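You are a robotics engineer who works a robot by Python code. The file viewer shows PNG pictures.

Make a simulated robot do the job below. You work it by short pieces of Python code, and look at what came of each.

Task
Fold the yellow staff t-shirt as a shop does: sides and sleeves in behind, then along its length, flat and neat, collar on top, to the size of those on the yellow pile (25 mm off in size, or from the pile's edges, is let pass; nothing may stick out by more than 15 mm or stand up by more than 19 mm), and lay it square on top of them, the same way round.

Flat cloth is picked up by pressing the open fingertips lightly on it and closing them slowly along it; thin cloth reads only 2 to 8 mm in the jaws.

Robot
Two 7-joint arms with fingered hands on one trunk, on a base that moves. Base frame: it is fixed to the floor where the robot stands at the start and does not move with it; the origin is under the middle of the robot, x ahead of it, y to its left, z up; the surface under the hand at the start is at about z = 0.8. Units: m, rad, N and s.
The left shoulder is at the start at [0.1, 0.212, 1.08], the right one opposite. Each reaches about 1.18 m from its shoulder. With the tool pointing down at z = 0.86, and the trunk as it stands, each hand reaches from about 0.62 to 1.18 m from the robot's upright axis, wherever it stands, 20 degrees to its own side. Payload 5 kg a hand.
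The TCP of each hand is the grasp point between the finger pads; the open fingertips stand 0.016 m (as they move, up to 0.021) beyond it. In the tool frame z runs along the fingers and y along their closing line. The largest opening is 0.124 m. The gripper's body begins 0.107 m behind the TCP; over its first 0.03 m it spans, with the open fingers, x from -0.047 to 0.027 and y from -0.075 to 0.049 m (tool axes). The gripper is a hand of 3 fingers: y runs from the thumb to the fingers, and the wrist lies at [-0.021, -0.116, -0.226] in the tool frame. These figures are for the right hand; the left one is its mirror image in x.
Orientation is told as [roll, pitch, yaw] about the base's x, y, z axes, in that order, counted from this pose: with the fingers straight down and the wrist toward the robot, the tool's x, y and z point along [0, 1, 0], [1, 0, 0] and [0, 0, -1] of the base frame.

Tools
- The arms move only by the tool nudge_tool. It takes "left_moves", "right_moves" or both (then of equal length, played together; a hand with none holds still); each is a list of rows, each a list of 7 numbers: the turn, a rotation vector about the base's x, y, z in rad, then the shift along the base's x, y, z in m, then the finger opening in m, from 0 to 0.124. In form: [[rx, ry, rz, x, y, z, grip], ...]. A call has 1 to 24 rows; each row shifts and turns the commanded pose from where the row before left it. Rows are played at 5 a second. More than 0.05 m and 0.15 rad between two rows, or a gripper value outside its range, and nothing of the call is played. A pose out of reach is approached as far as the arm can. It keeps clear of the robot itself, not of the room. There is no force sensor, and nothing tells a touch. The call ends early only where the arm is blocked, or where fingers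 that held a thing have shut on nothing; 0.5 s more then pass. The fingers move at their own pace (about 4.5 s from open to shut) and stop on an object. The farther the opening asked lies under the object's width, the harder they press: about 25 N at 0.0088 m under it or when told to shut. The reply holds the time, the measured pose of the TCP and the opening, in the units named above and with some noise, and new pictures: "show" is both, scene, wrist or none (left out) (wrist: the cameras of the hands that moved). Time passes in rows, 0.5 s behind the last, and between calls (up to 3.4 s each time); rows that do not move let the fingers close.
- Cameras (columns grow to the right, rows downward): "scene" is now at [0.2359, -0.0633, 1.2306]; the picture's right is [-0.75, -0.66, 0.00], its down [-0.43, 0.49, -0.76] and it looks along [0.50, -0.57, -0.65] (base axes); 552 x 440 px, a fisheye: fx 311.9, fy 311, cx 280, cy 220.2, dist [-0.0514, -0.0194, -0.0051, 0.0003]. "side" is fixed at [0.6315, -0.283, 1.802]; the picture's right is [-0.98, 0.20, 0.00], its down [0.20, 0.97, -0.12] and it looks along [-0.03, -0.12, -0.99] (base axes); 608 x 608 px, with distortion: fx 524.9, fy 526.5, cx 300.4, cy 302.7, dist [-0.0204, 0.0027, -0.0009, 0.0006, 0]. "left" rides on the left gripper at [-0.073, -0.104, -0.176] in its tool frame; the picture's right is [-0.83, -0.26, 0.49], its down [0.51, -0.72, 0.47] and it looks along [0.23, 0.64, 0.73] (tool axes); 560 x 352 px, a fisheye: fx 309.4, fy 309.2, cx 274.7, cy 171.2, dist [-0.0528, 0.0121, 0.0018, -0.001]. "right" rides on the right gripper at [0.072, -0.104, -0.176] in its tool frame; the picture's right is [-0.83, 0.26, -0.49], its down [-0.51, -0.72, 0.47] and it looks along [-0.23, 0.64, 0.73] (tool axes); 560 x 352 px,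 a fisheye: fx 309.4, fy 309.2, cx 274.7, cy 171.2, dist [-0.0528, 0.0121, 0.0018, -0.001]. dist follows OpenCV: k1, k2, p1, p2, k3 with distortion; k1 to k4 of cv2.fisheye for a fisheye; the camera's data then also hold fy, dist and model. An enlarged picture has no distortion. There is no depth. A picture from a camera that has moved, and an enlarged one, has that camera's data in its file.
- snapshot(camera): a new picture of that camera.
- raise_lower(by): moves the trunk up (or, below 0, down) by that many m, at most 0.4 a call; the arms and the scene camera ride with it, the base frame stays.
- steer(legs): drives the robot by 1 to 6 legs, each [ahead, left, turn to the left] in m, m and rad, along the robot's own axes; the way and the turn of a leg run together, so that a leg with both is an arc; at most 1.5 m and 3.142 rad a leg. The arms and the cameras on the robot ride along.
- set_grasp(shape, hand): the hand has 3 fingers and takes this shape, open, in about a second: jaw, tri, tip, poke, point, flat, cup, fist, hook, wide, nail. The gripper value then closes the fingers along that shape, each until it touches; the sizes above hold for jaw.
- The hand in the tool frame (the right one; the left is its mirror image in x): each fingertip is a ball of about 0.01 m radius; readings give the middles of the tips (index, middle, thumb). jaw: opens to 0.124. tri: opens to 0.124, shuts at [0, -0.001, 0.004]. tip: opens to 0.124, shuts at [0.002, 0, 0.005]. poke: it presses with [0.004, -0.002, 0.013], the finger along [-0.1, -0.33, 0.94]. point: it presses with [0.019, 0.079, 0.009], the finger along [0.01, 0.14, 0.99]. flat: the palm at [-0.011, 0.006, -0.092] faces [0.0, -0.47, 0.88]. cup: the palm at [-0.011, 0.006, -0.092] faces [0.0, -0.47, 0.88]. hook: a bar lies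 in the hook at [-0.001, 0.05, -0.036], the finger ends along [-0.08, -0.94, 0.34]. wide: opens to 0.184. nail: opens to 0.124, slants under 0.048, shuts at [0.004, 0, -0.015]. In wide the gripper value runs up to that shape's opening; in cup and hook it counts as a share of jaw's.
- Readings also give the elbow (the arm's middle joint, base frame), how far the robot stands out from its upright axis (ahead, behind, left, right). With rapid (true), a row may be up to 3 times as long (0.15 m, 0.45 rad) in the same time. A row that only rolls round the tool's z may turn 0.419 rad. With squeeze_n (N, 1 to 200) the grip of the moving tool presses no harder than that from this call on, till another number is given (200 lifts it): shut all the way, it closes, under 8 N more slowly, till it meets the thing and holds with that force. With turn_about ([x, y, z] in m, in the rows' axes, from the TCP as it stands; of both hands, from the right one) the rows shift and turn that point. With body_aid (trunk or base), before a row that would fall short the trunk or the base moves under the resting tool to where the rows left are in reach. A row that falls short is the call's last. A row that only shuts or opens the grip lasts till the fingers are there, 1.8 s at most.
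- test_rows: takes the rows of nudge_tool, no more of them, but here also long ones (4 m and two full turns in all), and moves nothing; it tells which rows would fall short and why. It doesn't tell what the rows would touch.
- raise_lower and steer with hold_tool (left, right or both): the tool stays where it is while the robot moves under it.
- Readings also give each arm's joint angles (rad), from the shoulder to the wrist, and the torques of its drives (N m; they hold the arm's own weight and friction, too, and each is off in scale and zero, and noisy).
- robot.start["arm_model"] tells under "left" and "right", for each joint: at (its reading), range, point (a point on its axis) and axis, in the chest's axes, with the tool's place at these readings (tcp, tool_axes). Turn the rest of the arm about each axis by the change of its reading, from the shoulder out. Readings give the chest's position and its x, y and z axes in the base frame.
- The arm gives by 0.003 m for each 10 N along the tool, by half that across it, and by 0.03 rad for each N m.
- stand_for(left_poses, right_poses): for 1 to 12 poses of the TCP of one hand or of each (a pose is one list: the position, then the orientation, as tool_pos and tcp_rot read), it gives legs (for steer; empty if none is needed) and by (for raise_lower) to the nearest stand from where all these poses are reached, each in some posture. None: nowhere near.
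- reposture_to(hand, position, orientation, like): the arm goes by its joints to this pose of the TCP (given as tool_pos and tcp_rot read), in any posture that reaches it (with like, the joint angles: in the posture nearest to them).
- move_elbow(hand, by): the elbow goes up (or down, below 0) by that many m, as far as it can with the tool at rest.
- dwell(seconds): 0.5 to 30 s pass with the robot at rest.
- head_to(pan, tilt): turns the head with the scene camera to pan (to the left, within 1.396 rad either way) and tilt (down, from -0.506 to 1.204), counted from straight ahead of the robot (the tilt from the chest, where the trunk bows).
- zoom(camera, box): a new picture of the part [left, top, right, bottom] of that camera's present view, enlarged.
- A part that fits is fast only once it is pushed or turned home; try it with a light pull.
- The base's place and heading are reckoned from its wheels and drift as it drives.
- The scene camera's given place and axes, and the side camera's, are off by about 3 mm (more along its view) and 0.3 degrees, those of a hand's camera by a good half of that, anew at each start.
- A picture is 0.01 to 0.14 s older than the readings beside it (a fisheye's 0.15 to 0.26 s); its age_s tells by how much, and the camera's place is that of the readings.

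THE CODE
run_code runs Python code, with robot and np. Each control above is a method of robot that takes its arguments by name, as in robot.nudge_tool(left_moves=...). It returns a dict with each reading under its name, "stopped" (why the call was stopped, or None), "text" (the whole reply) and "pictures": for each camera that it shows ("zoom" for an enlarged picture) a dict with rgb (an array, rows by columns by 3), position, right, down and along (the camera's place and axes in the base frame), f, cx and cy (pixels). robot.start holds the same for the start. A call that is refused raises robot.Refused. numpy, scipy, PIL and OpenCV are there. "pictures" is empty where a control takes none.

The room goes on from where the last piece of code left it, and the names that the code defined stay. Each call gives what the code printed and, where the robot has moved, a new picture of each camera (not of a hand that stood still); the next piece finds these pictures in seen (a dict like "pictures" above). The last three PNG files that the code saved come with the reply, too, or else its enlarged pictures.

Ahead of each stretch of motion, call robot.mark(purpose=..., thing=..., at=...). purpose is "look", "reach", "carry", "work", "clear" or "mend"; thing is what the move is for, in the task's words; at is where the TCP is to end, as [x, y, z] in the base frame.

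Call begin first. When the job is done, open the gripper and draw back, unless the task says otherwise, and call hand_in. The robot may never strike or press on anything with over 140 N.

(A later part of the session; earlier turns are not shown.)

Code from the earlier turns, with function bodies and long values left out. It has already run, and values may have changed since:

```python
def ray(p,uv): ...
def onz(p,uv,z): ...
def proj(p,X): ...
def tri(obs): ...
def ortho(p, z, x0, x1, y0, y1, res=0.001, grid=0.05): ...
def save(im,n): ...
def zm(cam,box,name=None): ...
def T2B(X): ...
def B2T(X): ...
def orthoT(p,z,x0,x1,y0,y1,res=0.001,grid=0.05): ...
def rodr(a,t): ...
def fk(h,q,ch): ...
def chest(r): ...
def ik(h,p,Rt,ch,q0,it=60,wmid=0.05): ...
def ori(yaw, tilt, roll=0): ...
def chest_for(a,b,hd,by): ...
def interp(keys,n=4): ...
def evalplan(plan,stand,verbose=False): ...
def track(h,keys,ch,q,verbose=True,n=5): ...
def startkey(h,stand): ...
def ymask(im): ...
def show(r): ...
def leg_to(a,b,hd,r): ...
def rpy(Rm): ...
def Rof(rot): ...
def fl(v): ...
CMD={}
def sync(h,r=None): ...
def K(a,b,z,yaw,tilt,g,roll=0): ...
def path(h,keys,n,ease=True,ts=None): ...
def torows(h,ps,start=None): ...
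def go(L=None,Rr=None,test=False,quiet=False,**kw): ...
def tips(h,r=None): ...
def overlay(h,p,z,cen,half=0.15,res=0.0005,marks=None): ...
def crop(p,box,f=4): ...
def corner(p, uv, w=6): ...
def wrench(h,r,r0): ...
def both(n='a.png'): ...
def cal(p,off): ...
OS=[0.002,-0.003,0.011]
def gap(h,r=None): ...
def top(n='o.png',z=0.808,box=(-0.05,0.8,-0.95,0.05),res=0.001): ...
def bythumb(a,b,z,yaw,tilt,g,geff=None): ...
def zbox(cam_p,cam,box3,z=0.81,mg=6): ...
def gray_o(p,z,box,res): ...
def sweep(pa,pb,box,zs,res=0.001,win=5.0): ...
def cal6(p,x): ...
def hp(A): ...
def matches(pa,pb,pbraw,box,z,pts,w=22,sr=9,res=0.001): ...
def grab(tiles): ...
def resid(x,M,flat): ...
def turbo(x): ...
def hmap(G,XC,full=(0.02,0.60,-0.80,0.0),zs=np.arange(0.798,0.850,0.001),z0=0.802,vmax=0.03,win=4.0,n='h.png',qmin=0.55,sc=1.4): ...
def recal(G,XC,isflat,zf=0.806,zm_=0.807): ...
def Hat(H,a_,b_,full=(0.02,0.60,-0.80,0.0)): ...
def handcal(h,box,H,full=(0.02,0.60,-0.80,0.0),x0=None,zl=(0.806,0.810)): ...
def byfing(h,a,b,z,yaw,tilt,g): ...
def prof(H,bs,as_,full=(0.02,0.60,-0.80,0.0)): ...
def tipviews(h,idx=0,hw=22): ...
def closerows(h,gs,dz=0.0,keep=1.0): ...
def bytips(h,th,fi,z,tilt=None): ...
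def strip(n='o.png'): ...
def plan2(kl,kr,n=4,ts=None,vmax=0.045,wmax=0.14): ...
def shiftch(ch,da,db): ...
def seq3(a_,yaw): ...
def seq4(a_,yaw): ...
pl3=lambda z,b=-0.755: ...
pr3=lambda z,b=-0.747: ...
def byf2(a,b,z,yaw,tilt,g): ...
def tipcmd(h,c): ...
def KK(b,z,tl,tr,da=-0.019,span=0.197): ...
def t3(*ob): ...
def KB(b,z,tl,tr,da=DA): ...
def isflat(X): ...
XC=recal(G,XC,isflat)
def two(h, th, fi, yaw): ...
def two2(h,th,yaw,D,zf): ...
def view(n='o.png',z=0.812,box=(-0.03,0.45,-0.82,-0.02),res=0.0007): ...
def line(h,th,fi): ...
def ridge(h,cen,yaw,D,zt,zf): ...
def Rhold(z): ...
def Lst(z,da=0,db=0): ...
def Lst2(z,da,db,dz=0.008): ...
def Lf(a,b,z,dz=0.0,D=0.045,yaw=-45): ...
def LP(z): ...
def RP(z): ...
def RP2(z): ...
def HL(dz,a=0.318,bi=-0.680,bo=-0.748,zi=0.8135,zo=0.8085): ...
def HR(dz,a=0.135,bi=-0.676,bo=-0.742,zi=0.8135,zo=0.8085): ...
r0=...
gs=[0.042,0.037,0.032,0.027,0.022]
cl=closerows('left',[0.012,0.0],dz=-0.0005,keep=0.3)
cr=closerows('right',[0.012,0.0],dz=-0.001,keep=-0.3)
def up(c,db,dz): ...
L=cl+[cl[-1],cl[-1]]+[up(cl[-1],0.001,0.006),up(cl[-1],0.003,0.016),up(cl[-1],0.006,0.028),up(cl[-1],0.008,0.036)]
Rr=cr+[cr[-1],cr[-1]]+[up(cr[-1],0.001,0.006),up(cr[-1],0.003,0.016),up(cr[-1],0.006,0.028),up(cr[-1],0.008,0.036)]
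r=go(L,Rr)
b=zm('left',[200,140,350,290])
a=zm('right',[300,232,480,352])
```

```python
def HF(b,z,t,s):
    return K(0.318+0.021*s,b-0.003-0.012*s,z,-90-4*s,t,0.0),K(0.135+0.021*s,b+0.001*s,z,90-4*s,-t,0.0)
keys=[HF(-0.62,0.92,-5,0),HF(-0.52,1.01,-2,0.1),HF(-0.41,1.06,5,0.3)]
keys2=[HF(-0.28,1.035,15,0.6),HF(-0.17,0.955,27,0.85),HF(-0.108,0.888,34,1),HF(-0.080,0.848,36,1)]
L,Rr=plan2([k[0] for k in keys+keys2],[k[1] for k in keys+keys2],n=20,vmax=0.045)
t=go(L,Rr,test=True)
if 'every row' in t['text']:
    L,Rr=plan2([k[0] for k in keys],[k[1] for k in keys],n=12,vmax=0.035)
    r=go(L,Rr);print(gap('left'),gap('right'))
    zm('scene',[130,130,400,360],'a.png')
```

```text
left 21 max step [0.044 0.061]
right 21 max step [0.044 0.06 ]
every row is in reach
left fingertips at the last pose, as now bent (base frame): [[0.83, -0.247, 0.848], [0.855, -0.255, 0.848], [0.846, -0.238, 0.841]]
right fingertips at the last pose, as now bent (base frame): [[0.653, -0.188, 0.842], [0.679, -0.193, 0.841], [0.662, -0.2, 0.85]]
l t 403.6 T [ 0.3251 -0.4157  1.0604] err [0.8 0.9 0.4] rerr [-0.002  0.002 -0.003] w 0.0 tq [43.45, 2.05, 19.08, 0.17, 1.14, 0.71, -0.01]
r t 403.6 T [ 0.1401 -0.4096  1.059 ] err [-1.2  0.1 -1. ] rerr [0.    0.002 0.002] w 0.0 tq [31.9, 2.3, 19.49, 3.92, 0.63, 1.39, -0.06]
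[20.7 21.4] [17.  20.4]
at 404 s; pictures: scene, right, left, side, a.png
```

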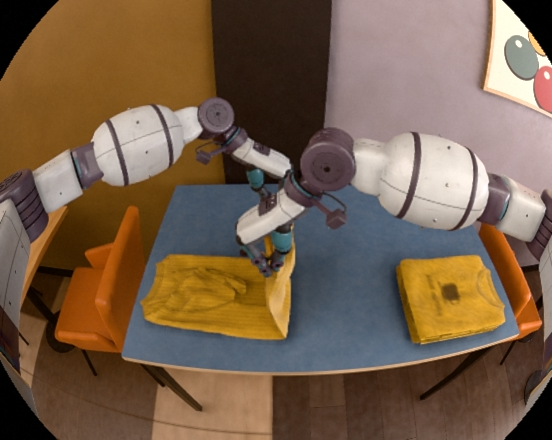

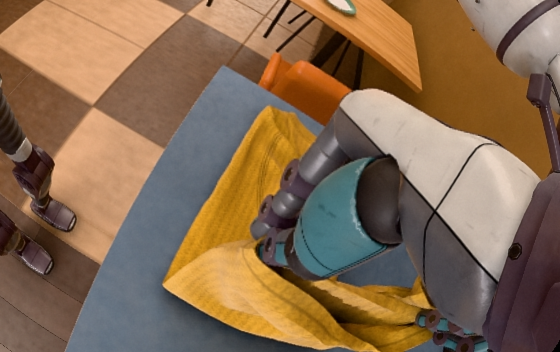

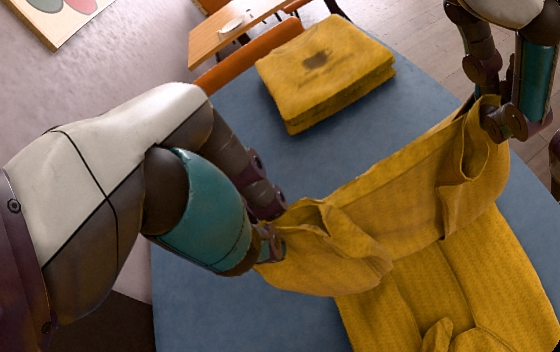

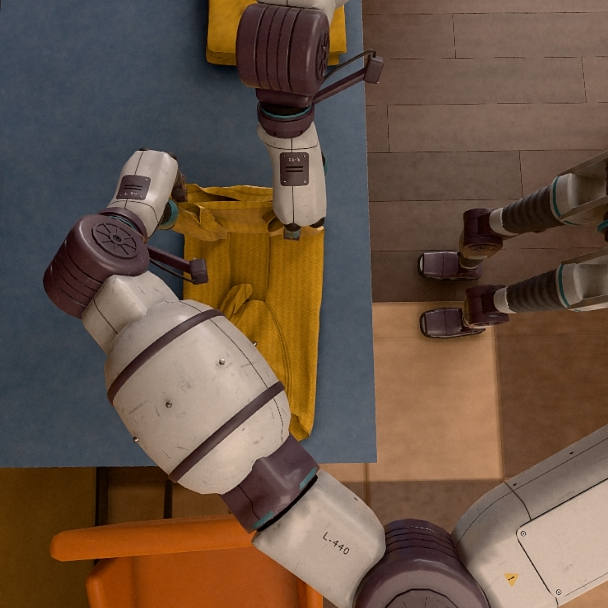

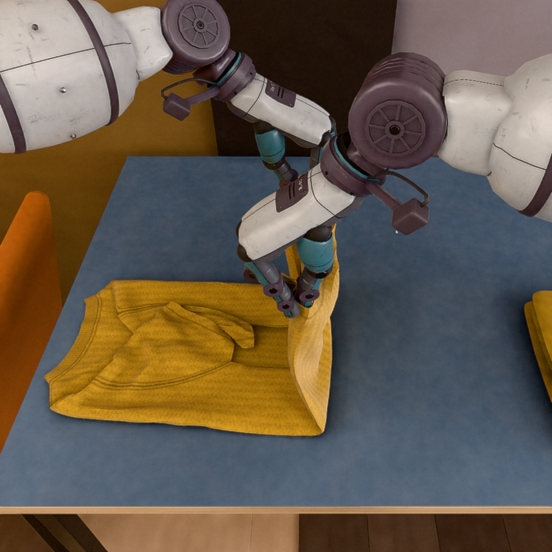

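```python
L,Rr=plan2([k[0] for k in keys2[:3]],[k[1] for k in keys2[:3]],n=12,vmax=0.035)
r=go(L,Rr);print(gap('left'),gap('right'))
zm('scene',[110,170,330,360],'a.png')
view('o.png',0.825,(-0.0,0.45,-0.5,0.04))
```

```text
l t 407.9 T [ 0.3394 -0.1222  0.8888] err [0.4 0.8 0.8] rerr [ 0.001 -0.006  0.002] w 0.0 tq [39.81, 14.46, 12.59, 2.99, 1.86, -0.47, 0.04]
r t 407.9 T [ 0.155  -0.1065  0.8868] err [-1.   0.5 -1.2] rerr [ 0.005  0.    -0.002] w 0.0 tq [35.93, -8.17, 17.4, 5.72, 0.5, 0.53, -0.23]
[20.7 21.4] [15.3 19.4]
at 408 s; pictures: scene, right, left, side, a.png, o.png
```

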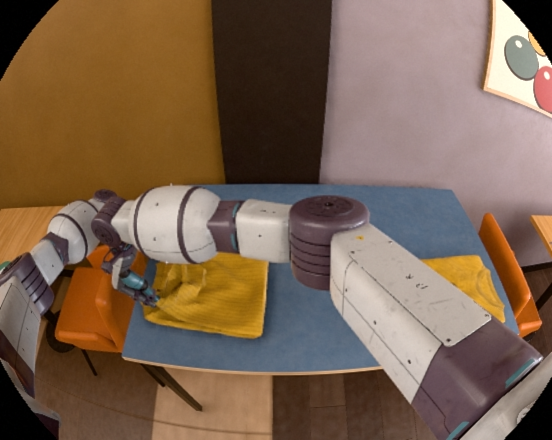

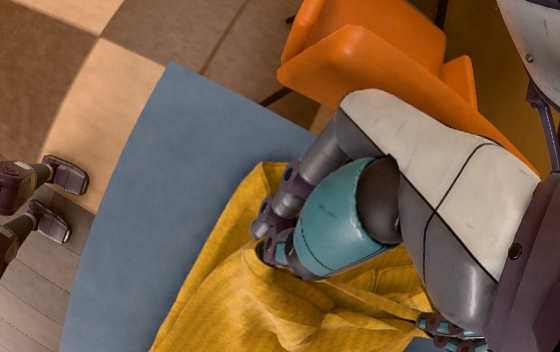

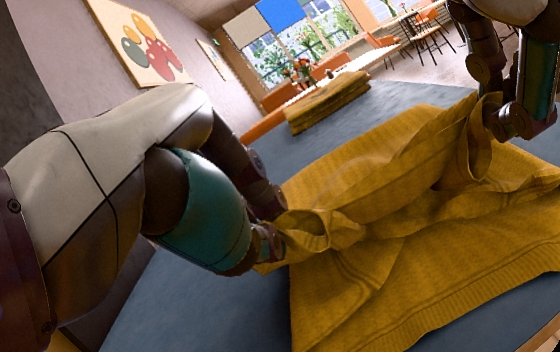

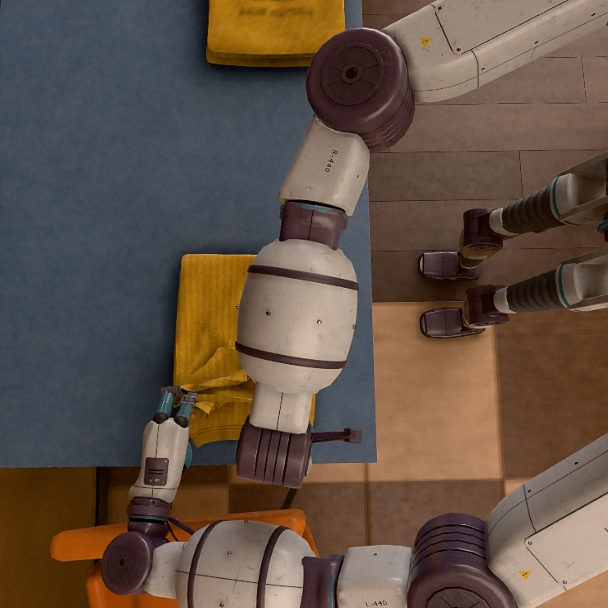

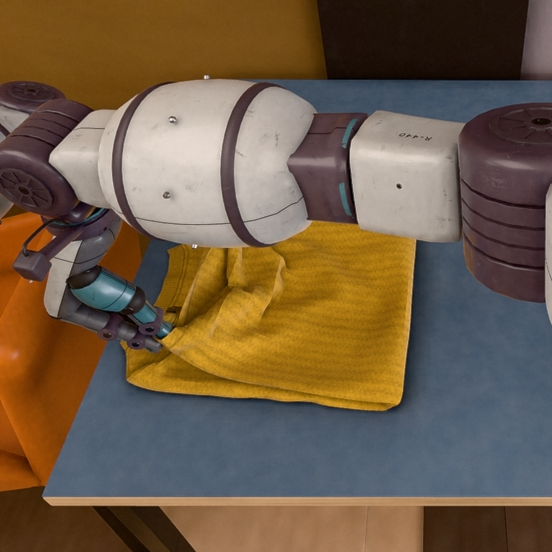

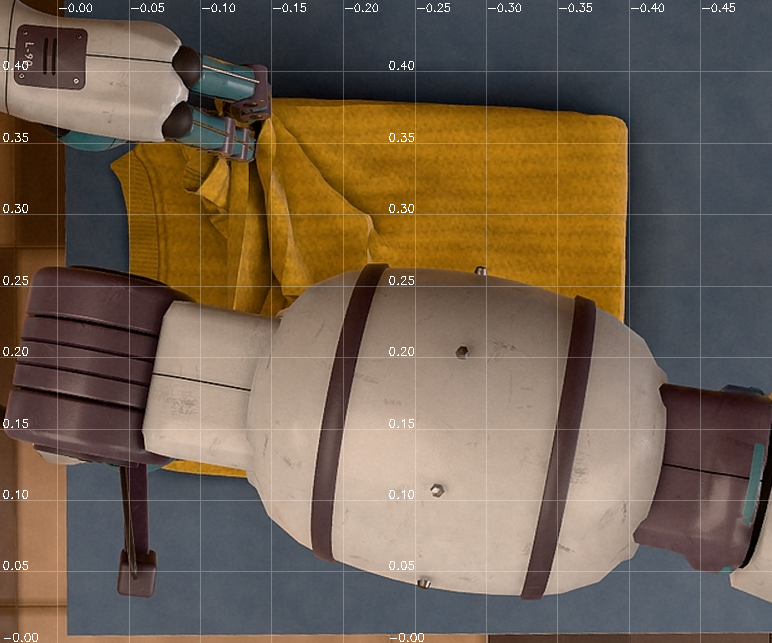

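```python
a=zm('left',[230,60,560,352],'a.png');b=zm('right',[170,170,470,352],'b.png');zm('scene',[135,245,235,335],'c.png')
```

```text
at 408 s; pictures: a.png, b.png, c.png
```

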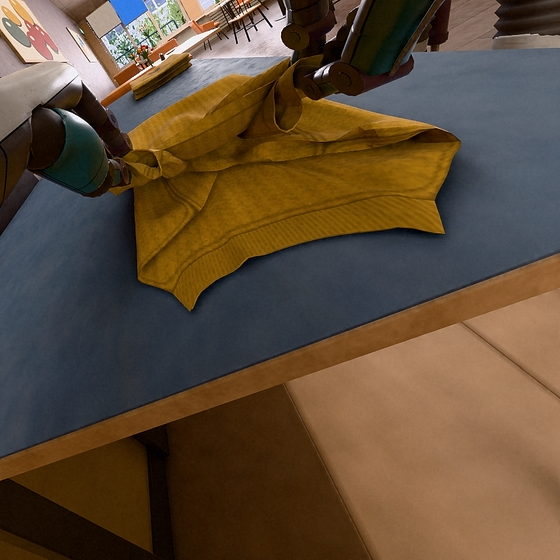

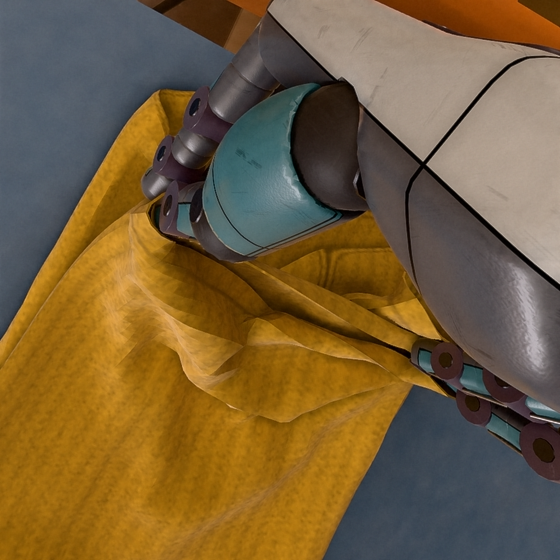

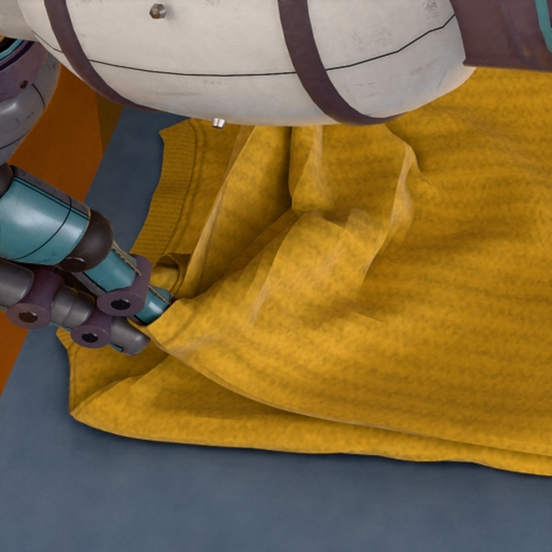

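```python
a=zm('left',[390,70,540,220]);b=zm('left',[245,165,395,315]);save(np.hstack([a['rgb'],b['rgb']]),'a.png')
print(tips('left'),tips('right'))
```

```text
[[ 0.3301 -0.1321  0.8876]
 [ 0.355  -0.1345  0.8885]
 [ 0.3436 -0.1175  0.8821]] [[ 0.1454 -0.1061  0.8806]
 [ 0.1712 -0.1055  0.8802]
 [ 0.1559 -0.1149  0.8874]]
at 408 s; pictures: a.png
```

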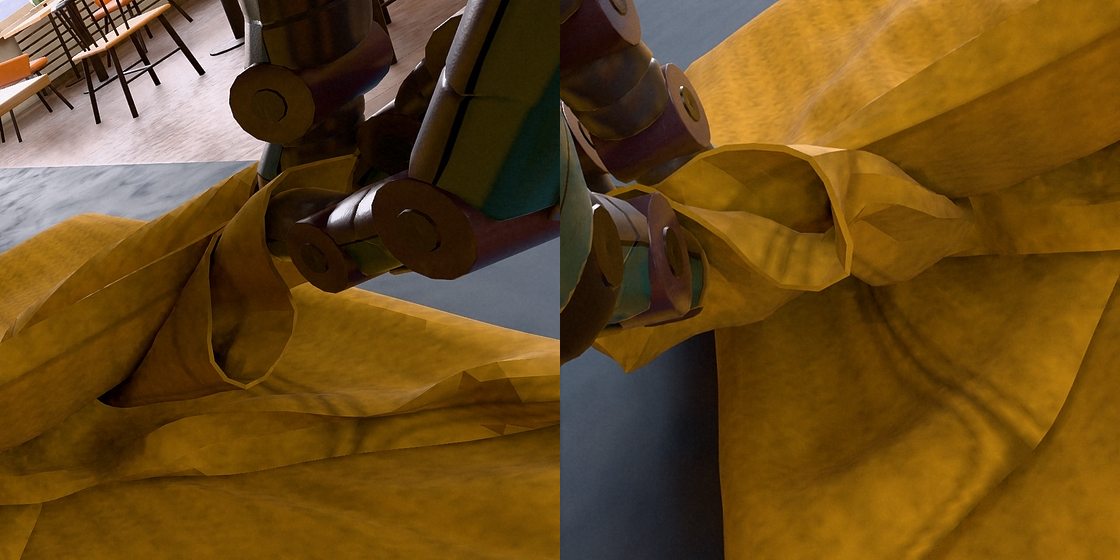

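```python
e1=HF(-0.090,0.866,36,1);e2=HF(-0.080,0.846,36,1)
e1=[k+[0.001,0,0,0,0,0,0] for k in e1];e2=[e2[0]+[-0.003,0,-0.003,0,0,0,0],e2[1]+[-0.004,0,0,0,0,0,0]]
L,Rr=plan2([e1[0],e2[0]],[e1[1],e2[1]],n=5,vmax=0.02)
r=go(L,Rr);print(gap('left'),gap('right'))
a=zm('left',[230,60,560,352],'a.png');zm('scene',[125,235,285,355],'c.png')
view('o.png',0.825,(-0.0,0.45,-0.5,0.04))
```

```text
l t 409.4 T [ 0.3365 -0.0936  0.8442] err [0.5 1.4 1.2] rerr [0.003 0.001 0.001] w 0.0 tq [41.55, 13.11, 8.02, 2.32, 1.69, -0.81, -0.02]
r t 409.4 T [ 0.151  -0.0782  0.8451] err [-1.   0.8 -0.9] rerr [ 0.005 -0.    -0.003] w 0.0 tq [33.57, -11.68, 15.22, 7.26, 0.47, 0.48, -0.19]
[20.7 21.4] [15.3 19.4]
at 410 s; pictures: scene, right, left, side, a.png, c.png, o.png
```

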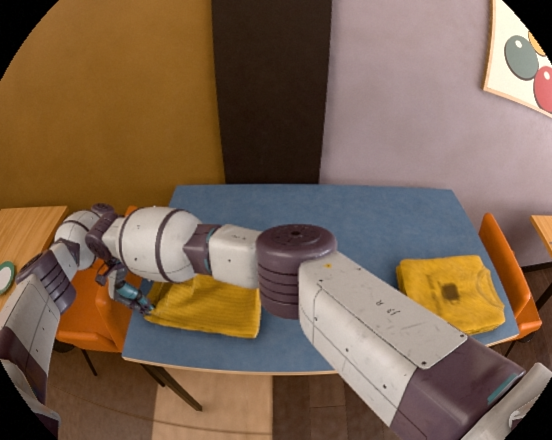

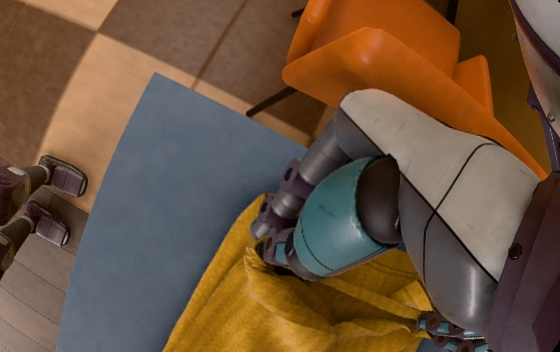

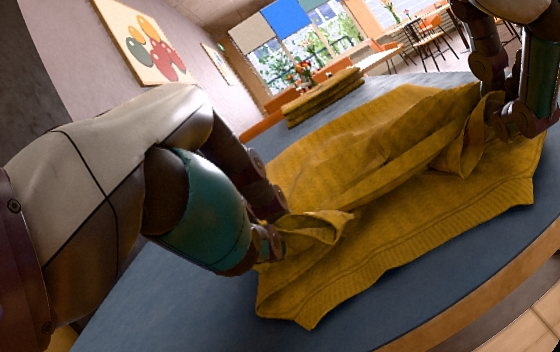

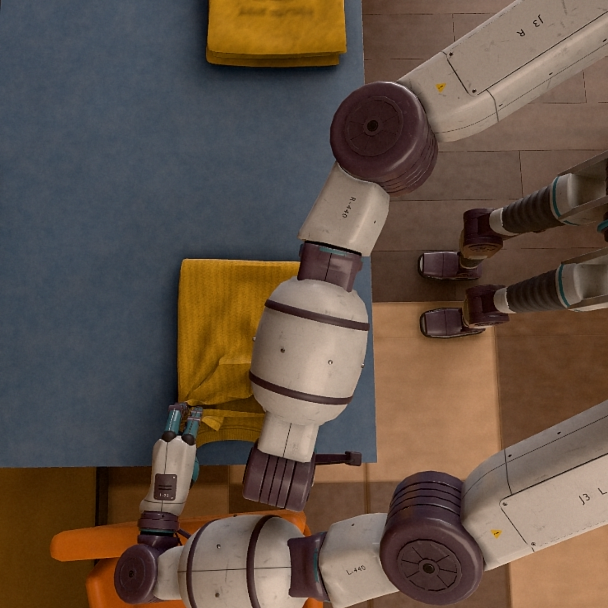

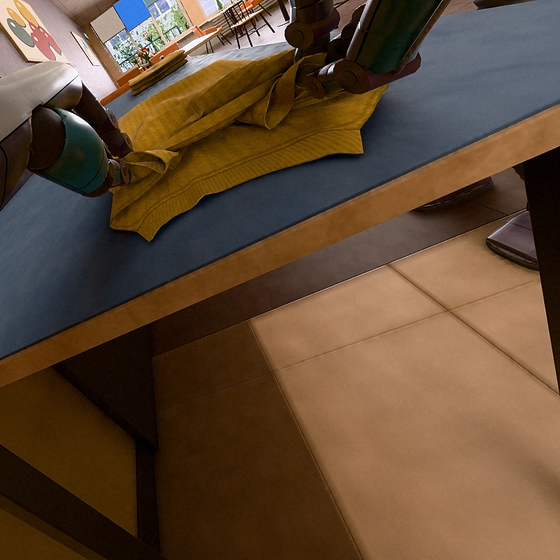

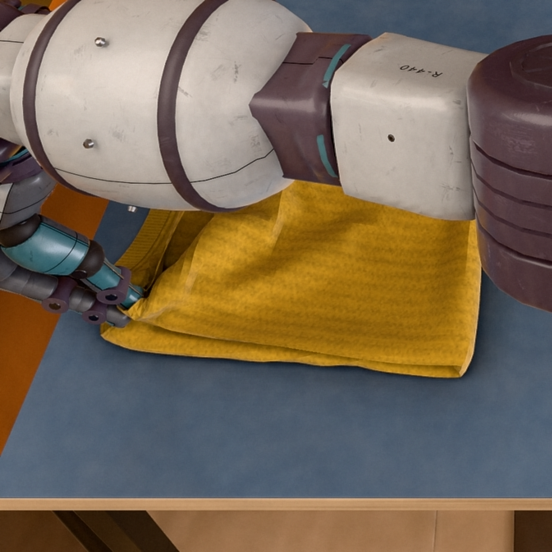

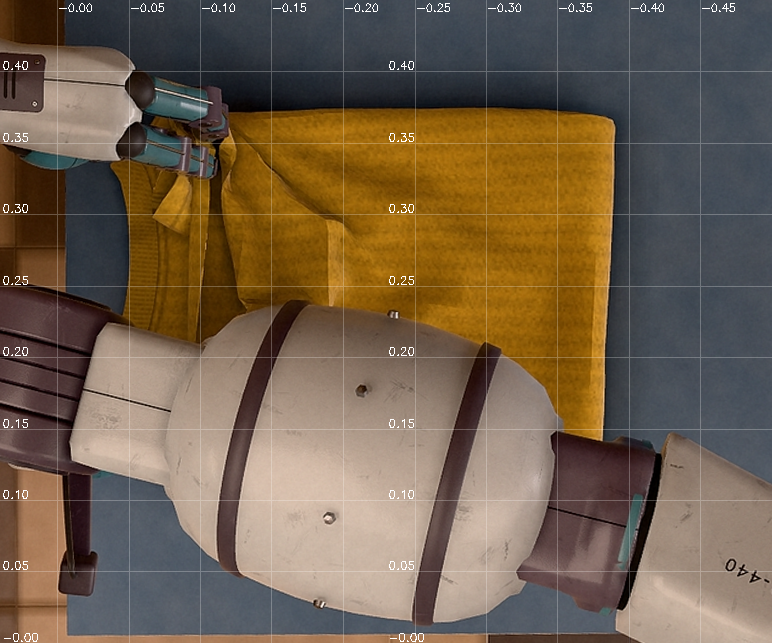

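```python
robot.mark(purpose='clear',thing='yellow t-shirt: hem',at=fl(T2B([0.15,-0.03,0.90])))
def rel(h):
    c=CMD[h];out=[]
    for db,dz,g in[(0,0.001,0.008),(0,0.002,0.016),(0.001,0.004,0.024),(0.003,0.006,0.03),(0.008,0.008,0.03),(0.018,0.012,0.03),(0.032,0.022,0.03),(0.044,0.038,0.03),(0.05,0.055,0.03)]:
        p=c.copy();p[1]+=db;p[2]+=dz;p[6]=g;out.append(p)
    return out
r=go(rel('left'),rel('right'))
a=zm('left',[230,60,560,352],'a.png');b=zm('right',[170,130,470,352],'b.png');zm('scene',[125,235,285,355],'c.png')
```

```text
l t 412.0 T [ 0.3361 -0.0493  0.8819] err [  0.1  -4.3 -16.1] rerr [0.005 0.001 0.001] w 0.03 tq [40.98, 13.56, 8.11, 2.04, 1.85, -0.85, -0.02]
r t 412.0 T [ 0.1507 -0.0426  0.8726] err [ -1.3 -13.6 -28.4] rerr [-0.002 -0.001 -0.002] w 0.03 tq [33.07, -12.96, 14.07, 6.59, 0.46, 0.39, -0.22]
at 412 s; pictures: scene, right, left, side, a.png, b.png, c.png
```

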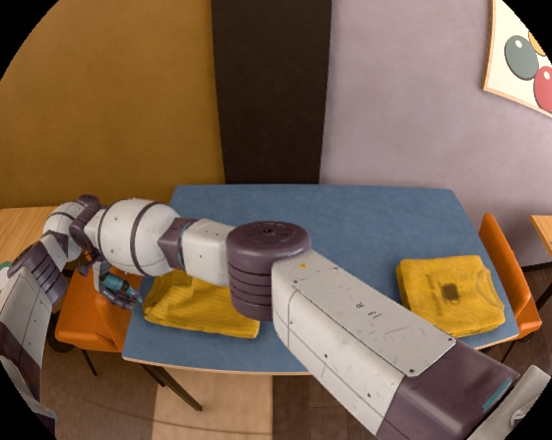

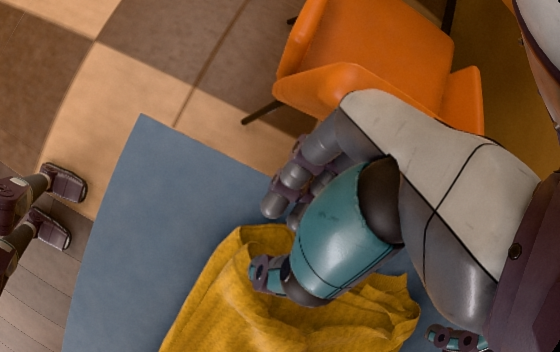

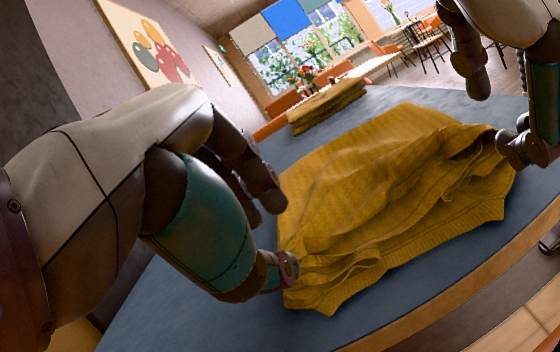

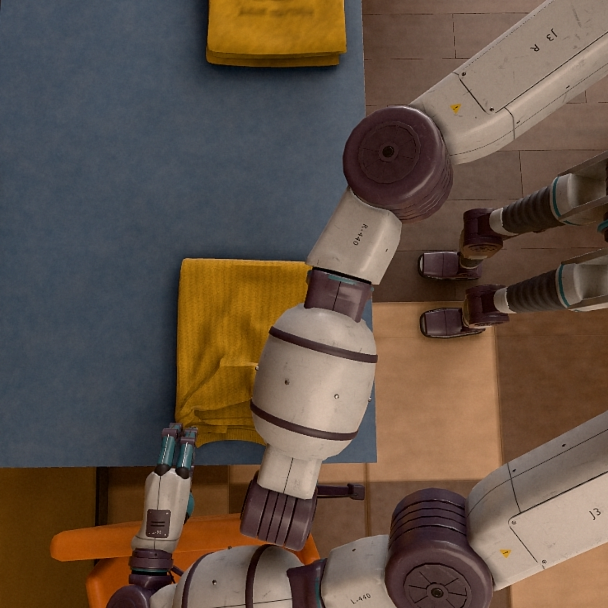

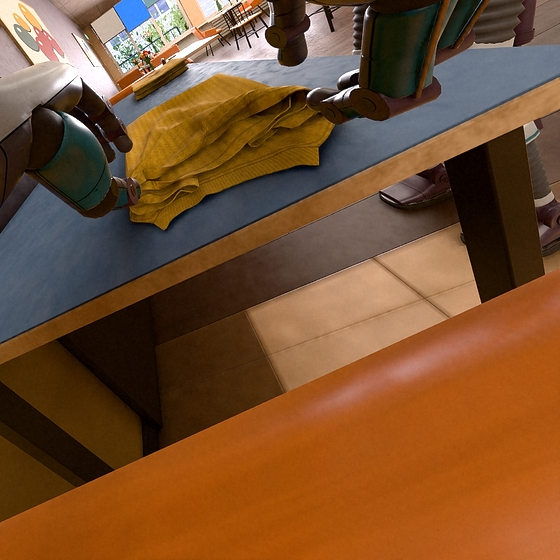

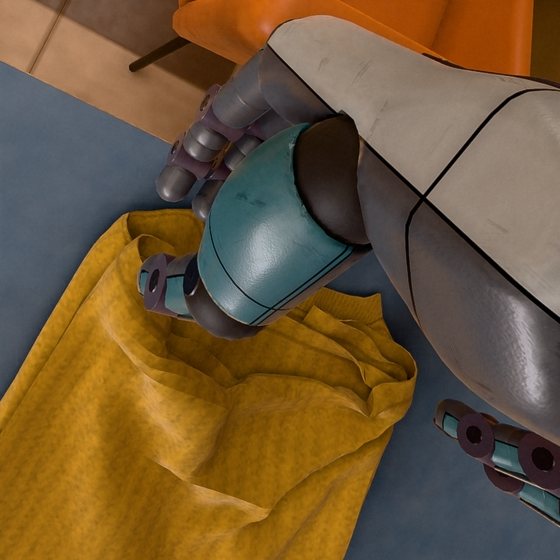

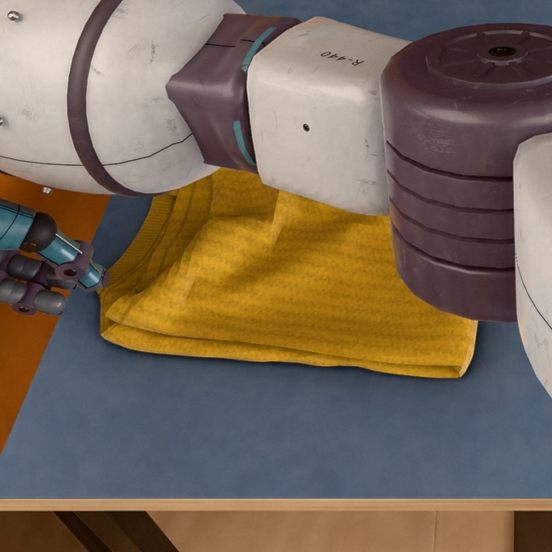

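```python
print(r['text'][:1800])
for h in('left','right'): sync(h);CMD[h][6]=0.03
print(CMD)
def RH(z): return line('right',(0.17,-0.362,z),(0.30,-0.345,z))
kr=[K(0.17,-0.13,0.92,75,-20,0.045),K(0.22,-0.33,0.91,35,0,0.09),K(0.225,-0.45,0.90,25,0,0.11)]
kl=[K(0.33,-0.045,0.905,-88,28,0.035),K(0.29,-0.03,0.925,-60,10,0.05),K(0.27,-0.02,0.925,-45,0,0.06)]
L,Rr=plan2(kl,kr,n=12,ts=[0,0.25,0.7,1])
t=go(L,Rr,test=True)
```

```text
clock: 412.0
left_tool_pos: [0.8466, -0.1962, 0.8819]
left_tcp_rot: [-0.002, -0.623, -1.829]
left_width: 0.03
left_shape: jaw
left_fingertips: [[-0.008, 0.0249, 0.0051], [0.0158, 0.0243, 0.0039], [0.0003, -0.0268, 0.0027]]
left_joint angles: [1.187, 0.625, -1.094, 0.429, 2.436, -1.751, -2.011]
left_joint torques: [40.98, 13.56, 8.11, 2.04, 1.85, -0.85, -0.02]
left_elbow: [0.5181, -0.043, 1.162]
right_tool_pos: [0.6659, -0.1544, 0.8726]
right_tcp_rot: [-0.002, 0.63, 1.307]
right_width: 0.03
right_shape: jaw
right_fingertips: [[0.0079, 0.025, 0.0058], [-0.0161, 0.0239, 0.005], [0.0005, -0.0254, 0.0032]]
right_joint angles: [1.347, -0.412, -1.6, 0.846, 1.206, -1.414, -0.206]
right_joint torques: [33.07, -12.96, 14.07, 6.59, 0.46, 0.39, -0.22]
right_elbow: [0.47, -0.4949, 1.1979]
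right hand out of reach, approached as far as the arm can: row 8 (row 8: joint 2 at its end (1 is at the shoulder); short by 0.013 m and 0.0 rad)
left joints allow a turn about the tool's z of: [0.0, -1.571]
right joints allow a turn about the tool's z of: [0.524, 0.0]
trunk travel left (down, up): [-0.548, 0.015]
robot x, y, heading: [0.0683, -0.4295, -0.192]
stands out: [0.81, 0.26, 0.68, 0.3]
chest position: [0.0655, -0.4305, 1.3692]
chest axes: [[0.9662, -0.1845, -0.1799], [0.1876, 0.9823, -0.0001], [0.1768, -0.0336, 0.9837]]
head pan, tilt: [0.002, 0.75]
{'left': array([  0.3361,  -0.0493,   0.8819, -93.9173,  35.6953,  -0.0931,
         0.03  ]), 'right': array([  0.1507,  -0.0426,   0.8726,  85.8966, -36.0964,  -0.0926,
         0.03  ])}
left 18 max step [0.008 0.092]
right 18 max step [0.03  0.131]
every row is in reach
left fingertips at the last pose, as now bent (base frame): [[0.795, -0.181, 0.92], [0.814, -0.166, 0.92], [0.773, -0.134, 0.922]]
right fingertips at the last pose, as now bent (base frame): [[0.684, -0.555, 0.896], [0.689, -0.578, 0.896], [0.636, -0.575, 0.898]]
at 412 s; pictures: scene, side
```

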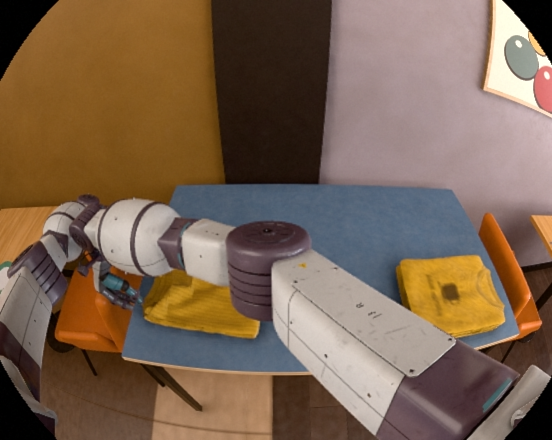

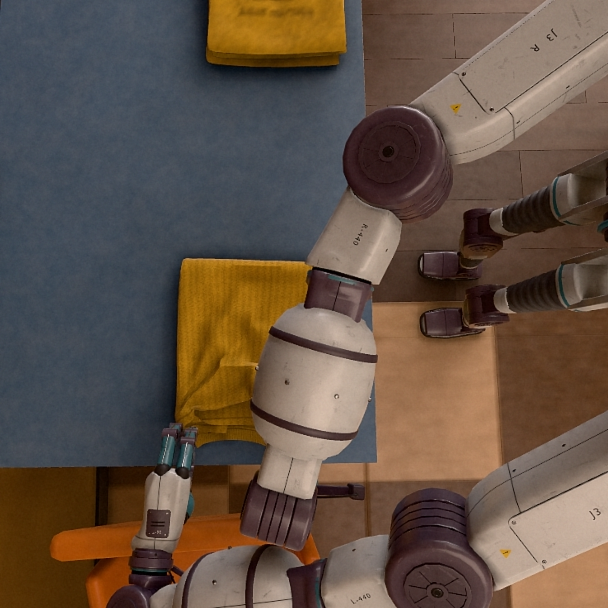

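```python
robot.mark(purpose='reach',thing='yellow t-shirt: smooth the top sheet',at=fl(T2B([0.225,-0.45,0.90])))
kr=[K(0.153,-0.062,0.905,84,-29,0.035),K(0.18,-0.17,0.925,68,-14,0.055),K(0.22,-0.34,0.915,38,0,0.09),K(0.225,-0.45,0.90,25,0,0.11)]
kl=[K(0.334,-0.045,0.90,-91,31,0.033),K(0.32,-0.038,0.915,-80,22,0.04),K(0.29,-0.025,0.925,-58,8,0.05),K(0.27,-0.02,0.925,-45,0,0.06)]
L,Rr=plan2(kl,kr,n=12,ts=[0,0.14,0.38,0.75,1])
t=go(L,Rr,test=True)
if 'every row' in t['text']:
    r0=go(L,Rr)
    G=grab([(0.06,0.42,-0.41,-0.04)])
    o=hmap(G,XC,full=(0.06,0.42,-0.42,-0.0),zs=np.arange(0.798,0.885,0.001),vmax=0.07,sc=2.0)
    sS=robot.snapshot(camera='side')['pictures']['side']
    p=cal(zbox(sS,'side',(0.06,0.42,-0.42,-0.0)),OS);save(orthoT(p,0.83,0.06,0.42,-0.43,0.0,0.0005),'c.png')
    zm('scene',[130,230,280,350],'b.png')
```

```text
left 15 max step [0.009 0.099]
right 15 max step [0.042 0.138]
every row is in reach
left fingertips at the last pose, as now bent (base frame): [[0.795, -0.181, 0.92], [0.814, -0.167, 0.92], [0.773, -0.134, 0.922]]
right fingertips at the last pose, as now bent (base frame): [[0.684, -0.555, 0.896], [0.689, -0.578, 0.896], [0.637, -0.575, 0.898]]
l t 415.4 T [ 0.2707 -0.0207  0.9246] err [ 0.7 -0.7 -0.4] rerr [-0.002 -0.004 -0.008] w 0.0577 tq [26.88, 15.96, 18.81, 0.71, 0.78, 0.9, -0.11]
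r t 415.4 T [ 0.2251 -0.4497  0.9003] err [0.1 0.3 0.3] rerr [ 0.007  0.001 -0.001] w 0.0971 tq [29.46, 6.63, 17.45, 9.74, -0.43, 1.32, -0.12]
at 416 s; pictures: scene, right, left, side, h.png, c.png, b.png
```

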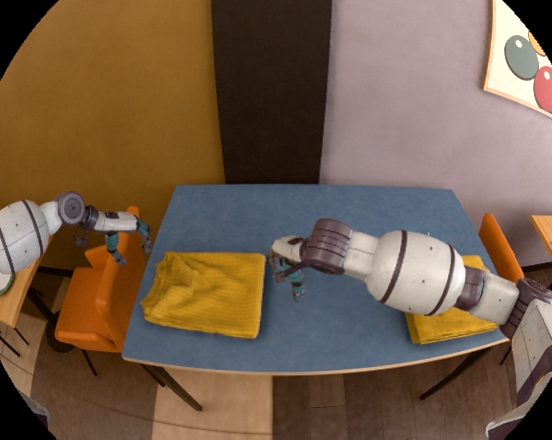

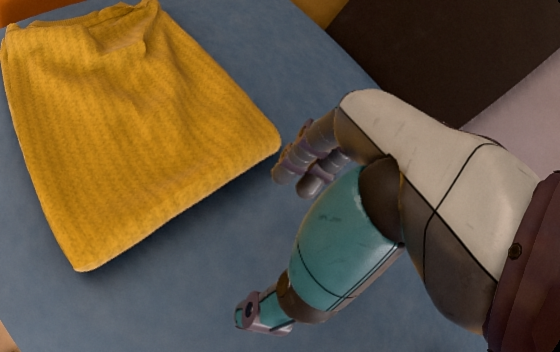

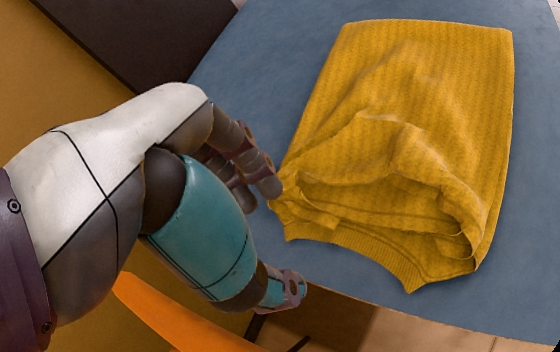

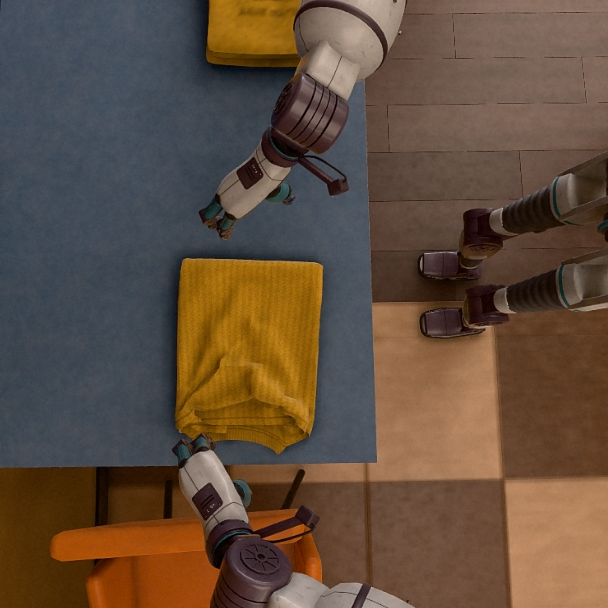

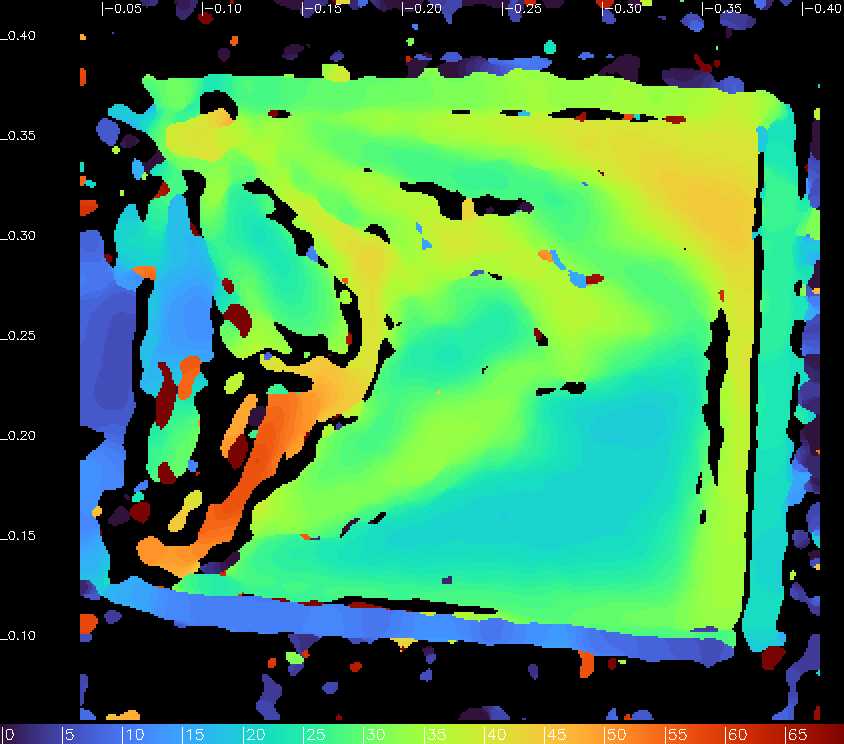

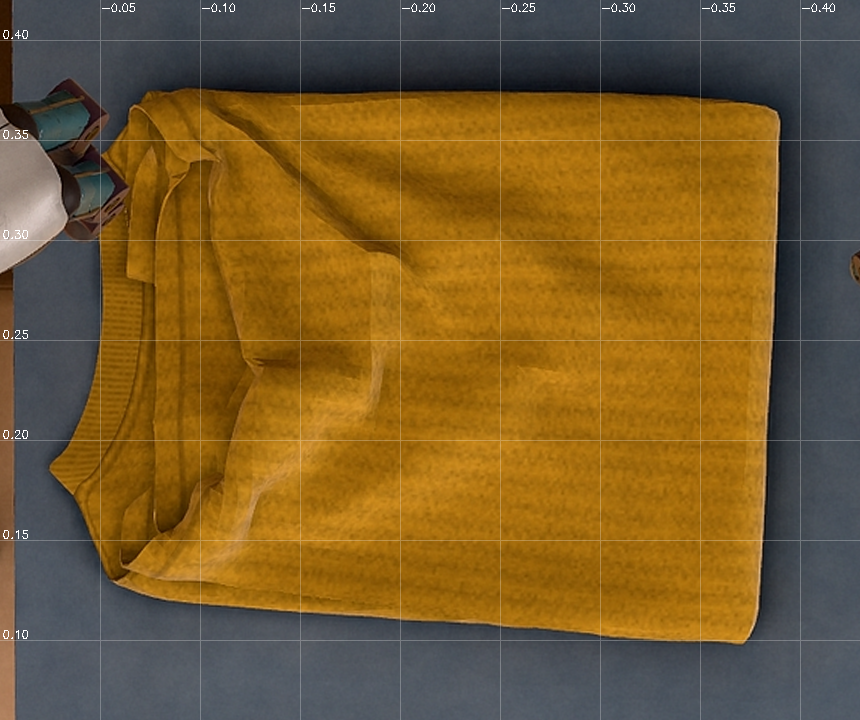

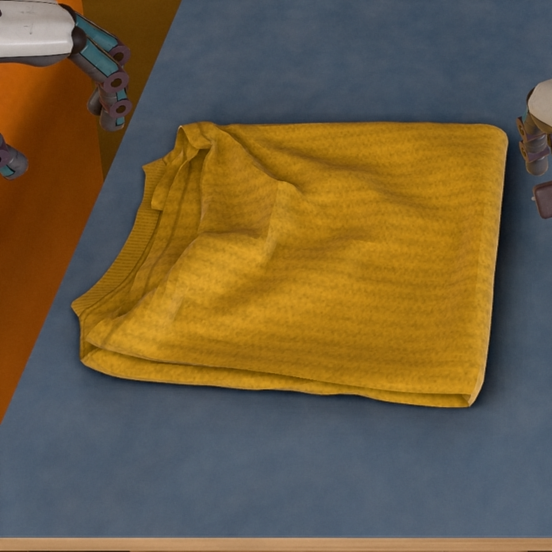

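```python
robot.mark(purpose='work',thing='yellow t-shirt: smooth the top sheet',at=fl(T2B([0.25,-0.10,0.825])))
def RH(z): return line('right',(0.195,-0.352,z),(0.32,-0.338,z+0.001))
def LS(z,db=0,da=0,D=0.06): return line('left',(0.275+da-D*0.97,-0.146+db,z),(0.275+da+D*0.03,-0.143+db,z))
kl=[LS(0.885,0.035),LS(0.862)];kr=[RH(0.885)+[0,-0.02,0,0,0,0,0],RH(0.856)]
print(kl,kr)
L,Rr=plan2(kl,kr,n=7)
t=go(L,Rr,test=True)
if 'every row' in t['text']:
    r0=go(L,Rr)
    zl,zr=0.822,0.820
    r=go([LS(0.848),LS(0.834),LS(zl)],[RH(0.842),RH(0.828),RH(zr)],quiet=True)
    for i in range(5):
        Fl=wrench('left',r,r0)[2];Fr=wrench('right',r,r0)[2]
        print(round(zl,4),round(zr,4),np.round(wrench('left',r,r0),1),np.round(wrench('right',r,r0),1),tips('left')[:,2],tips('right')[:,2])
        if Fl>1.5 and Fr>5: break
        if Fl<=1.5: zl-=0.002
        if Fr<=5: zr-=0.003
        r=go([LS(zl)],[RH(zr)],quiet=True)
    zm('scene',[130,230,280,350],'b.png')
```

```text
[array([ 0.2464, -0.1095,  0.889 ,  2.8624,  1.9075,  0.    ,  0.0405]), array([ 0.2464, -0.1445,  0.866 ,  2.8624,  1.9075,  0.    ,  0.0405])] [array([ 0.2572, -0.365 ,  0.8895,  6.3905,  1.3665,  0.    ,  0.1063]), array([ 0.2572, -0.345 ,  0.8605,  6.3905,  1.3665,  0.    ,  0.1063])]
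left 14 max step [0.019 0.138]
right 14 max step [0.014 0.055]
every row is in reach
left fingertips at the last pose, as now bent (base frame): [[0.778, -0.288, 0.862], [0.783, -0.264, 0.862], [0.701, -0.268, 0.86]]
right fingertips at the last pose, as now bent (base frame): [[0.778, -0.467, 0.858], [0.775, -0.491, 0.858], [0.649, -0.466, 0.857]]
l t 418.8 T [ 0.2465 -0.1451  0.866 ] err [ 0.1 -0.6  0. ] rerr [ 0.    -0.005 -0.002] w 0.0421 tq [26.18, 13.37, 17.01, 4.57, -0.89, 0.56, -0.03]
r t 418.8 T [ 0.2579 -0.3449  0.8607] err [0.7 0.1 0.2] rerr [ 0.005 -0.001  0.005] w 0.1076 tq [30.81, 0.16, 16.58, 11.79, -0.93, 1.0, -0.04]
0.822 0.82 [ 2.5 -1.2 -1.7] [ 0.6 -0.1  3.8] [0.8225 0.8221 0.8216] [0.8233 0.8232 0.8209]
0.82 0.817 [ 2.  -0.4  0.2] [1.2 0.4 5.5] [0.8207 0.8204 0.8194] [0.8208 0.8217 0.8195]
0.818 0.817 [ 2.8 -0.6  2.1] [1.4 0.2 6.3] [0.8197 0.8194 0.8182] [0.8217 0.8222 0.8178]
at 421 s; pictures: scene, right, left, side, b.png
```

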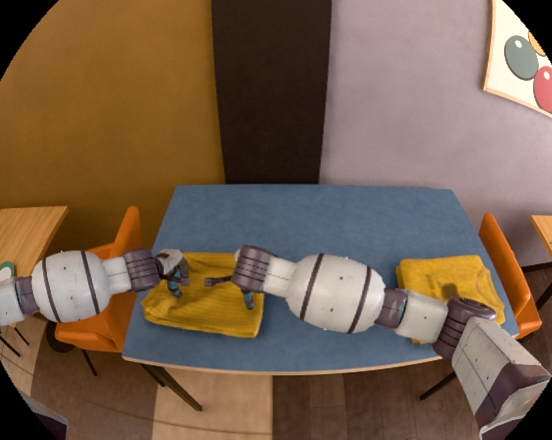

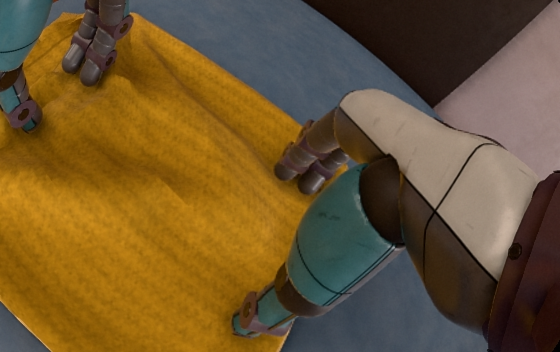

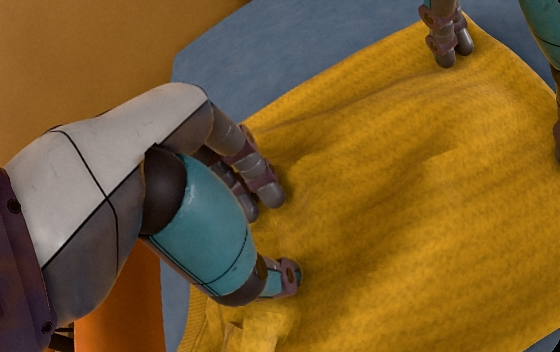

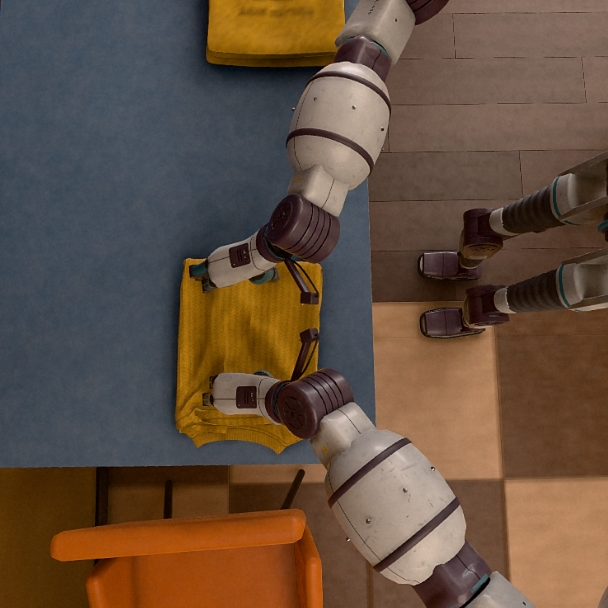

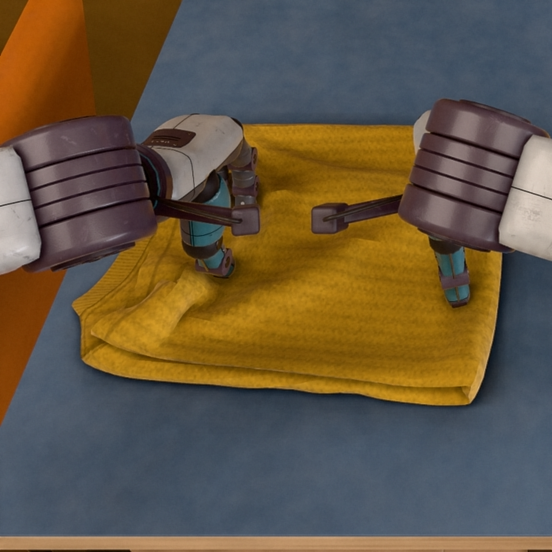

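```python
L=[LS(0.8182,0.036*s,0.002*s,0.06+0.018*s) for s in (0.1,0.3,0.5,0.7,0.88,1)]
r=go(L,None);print(np.round(wrench('left',r,r0),1),tips('left'))
zm('scene',[130,230,280,350],'b.png');zm('left',[130,110,400,352],'a.png')
```

```text
l t 423.4 T [ 0.2409 -0.1112  0.8242] err [ 0.9 -2.7  2. ] rerr [-0.005 -0.01   0.004] w 0.0608 tq [22.74, 18.94, 14.3, 2.42, -0.65, -0.51, -0.48]
[ 4.5 -5.2  0.9] [[ 0.2809 -0.117   0.821 ]
 [ 0.2794 -0.0946  0.8208]
 [ 0.2002 -0.1137  0.8187]]
at 424 s; pictures: scene, right, left, side, b.png, a.png
```

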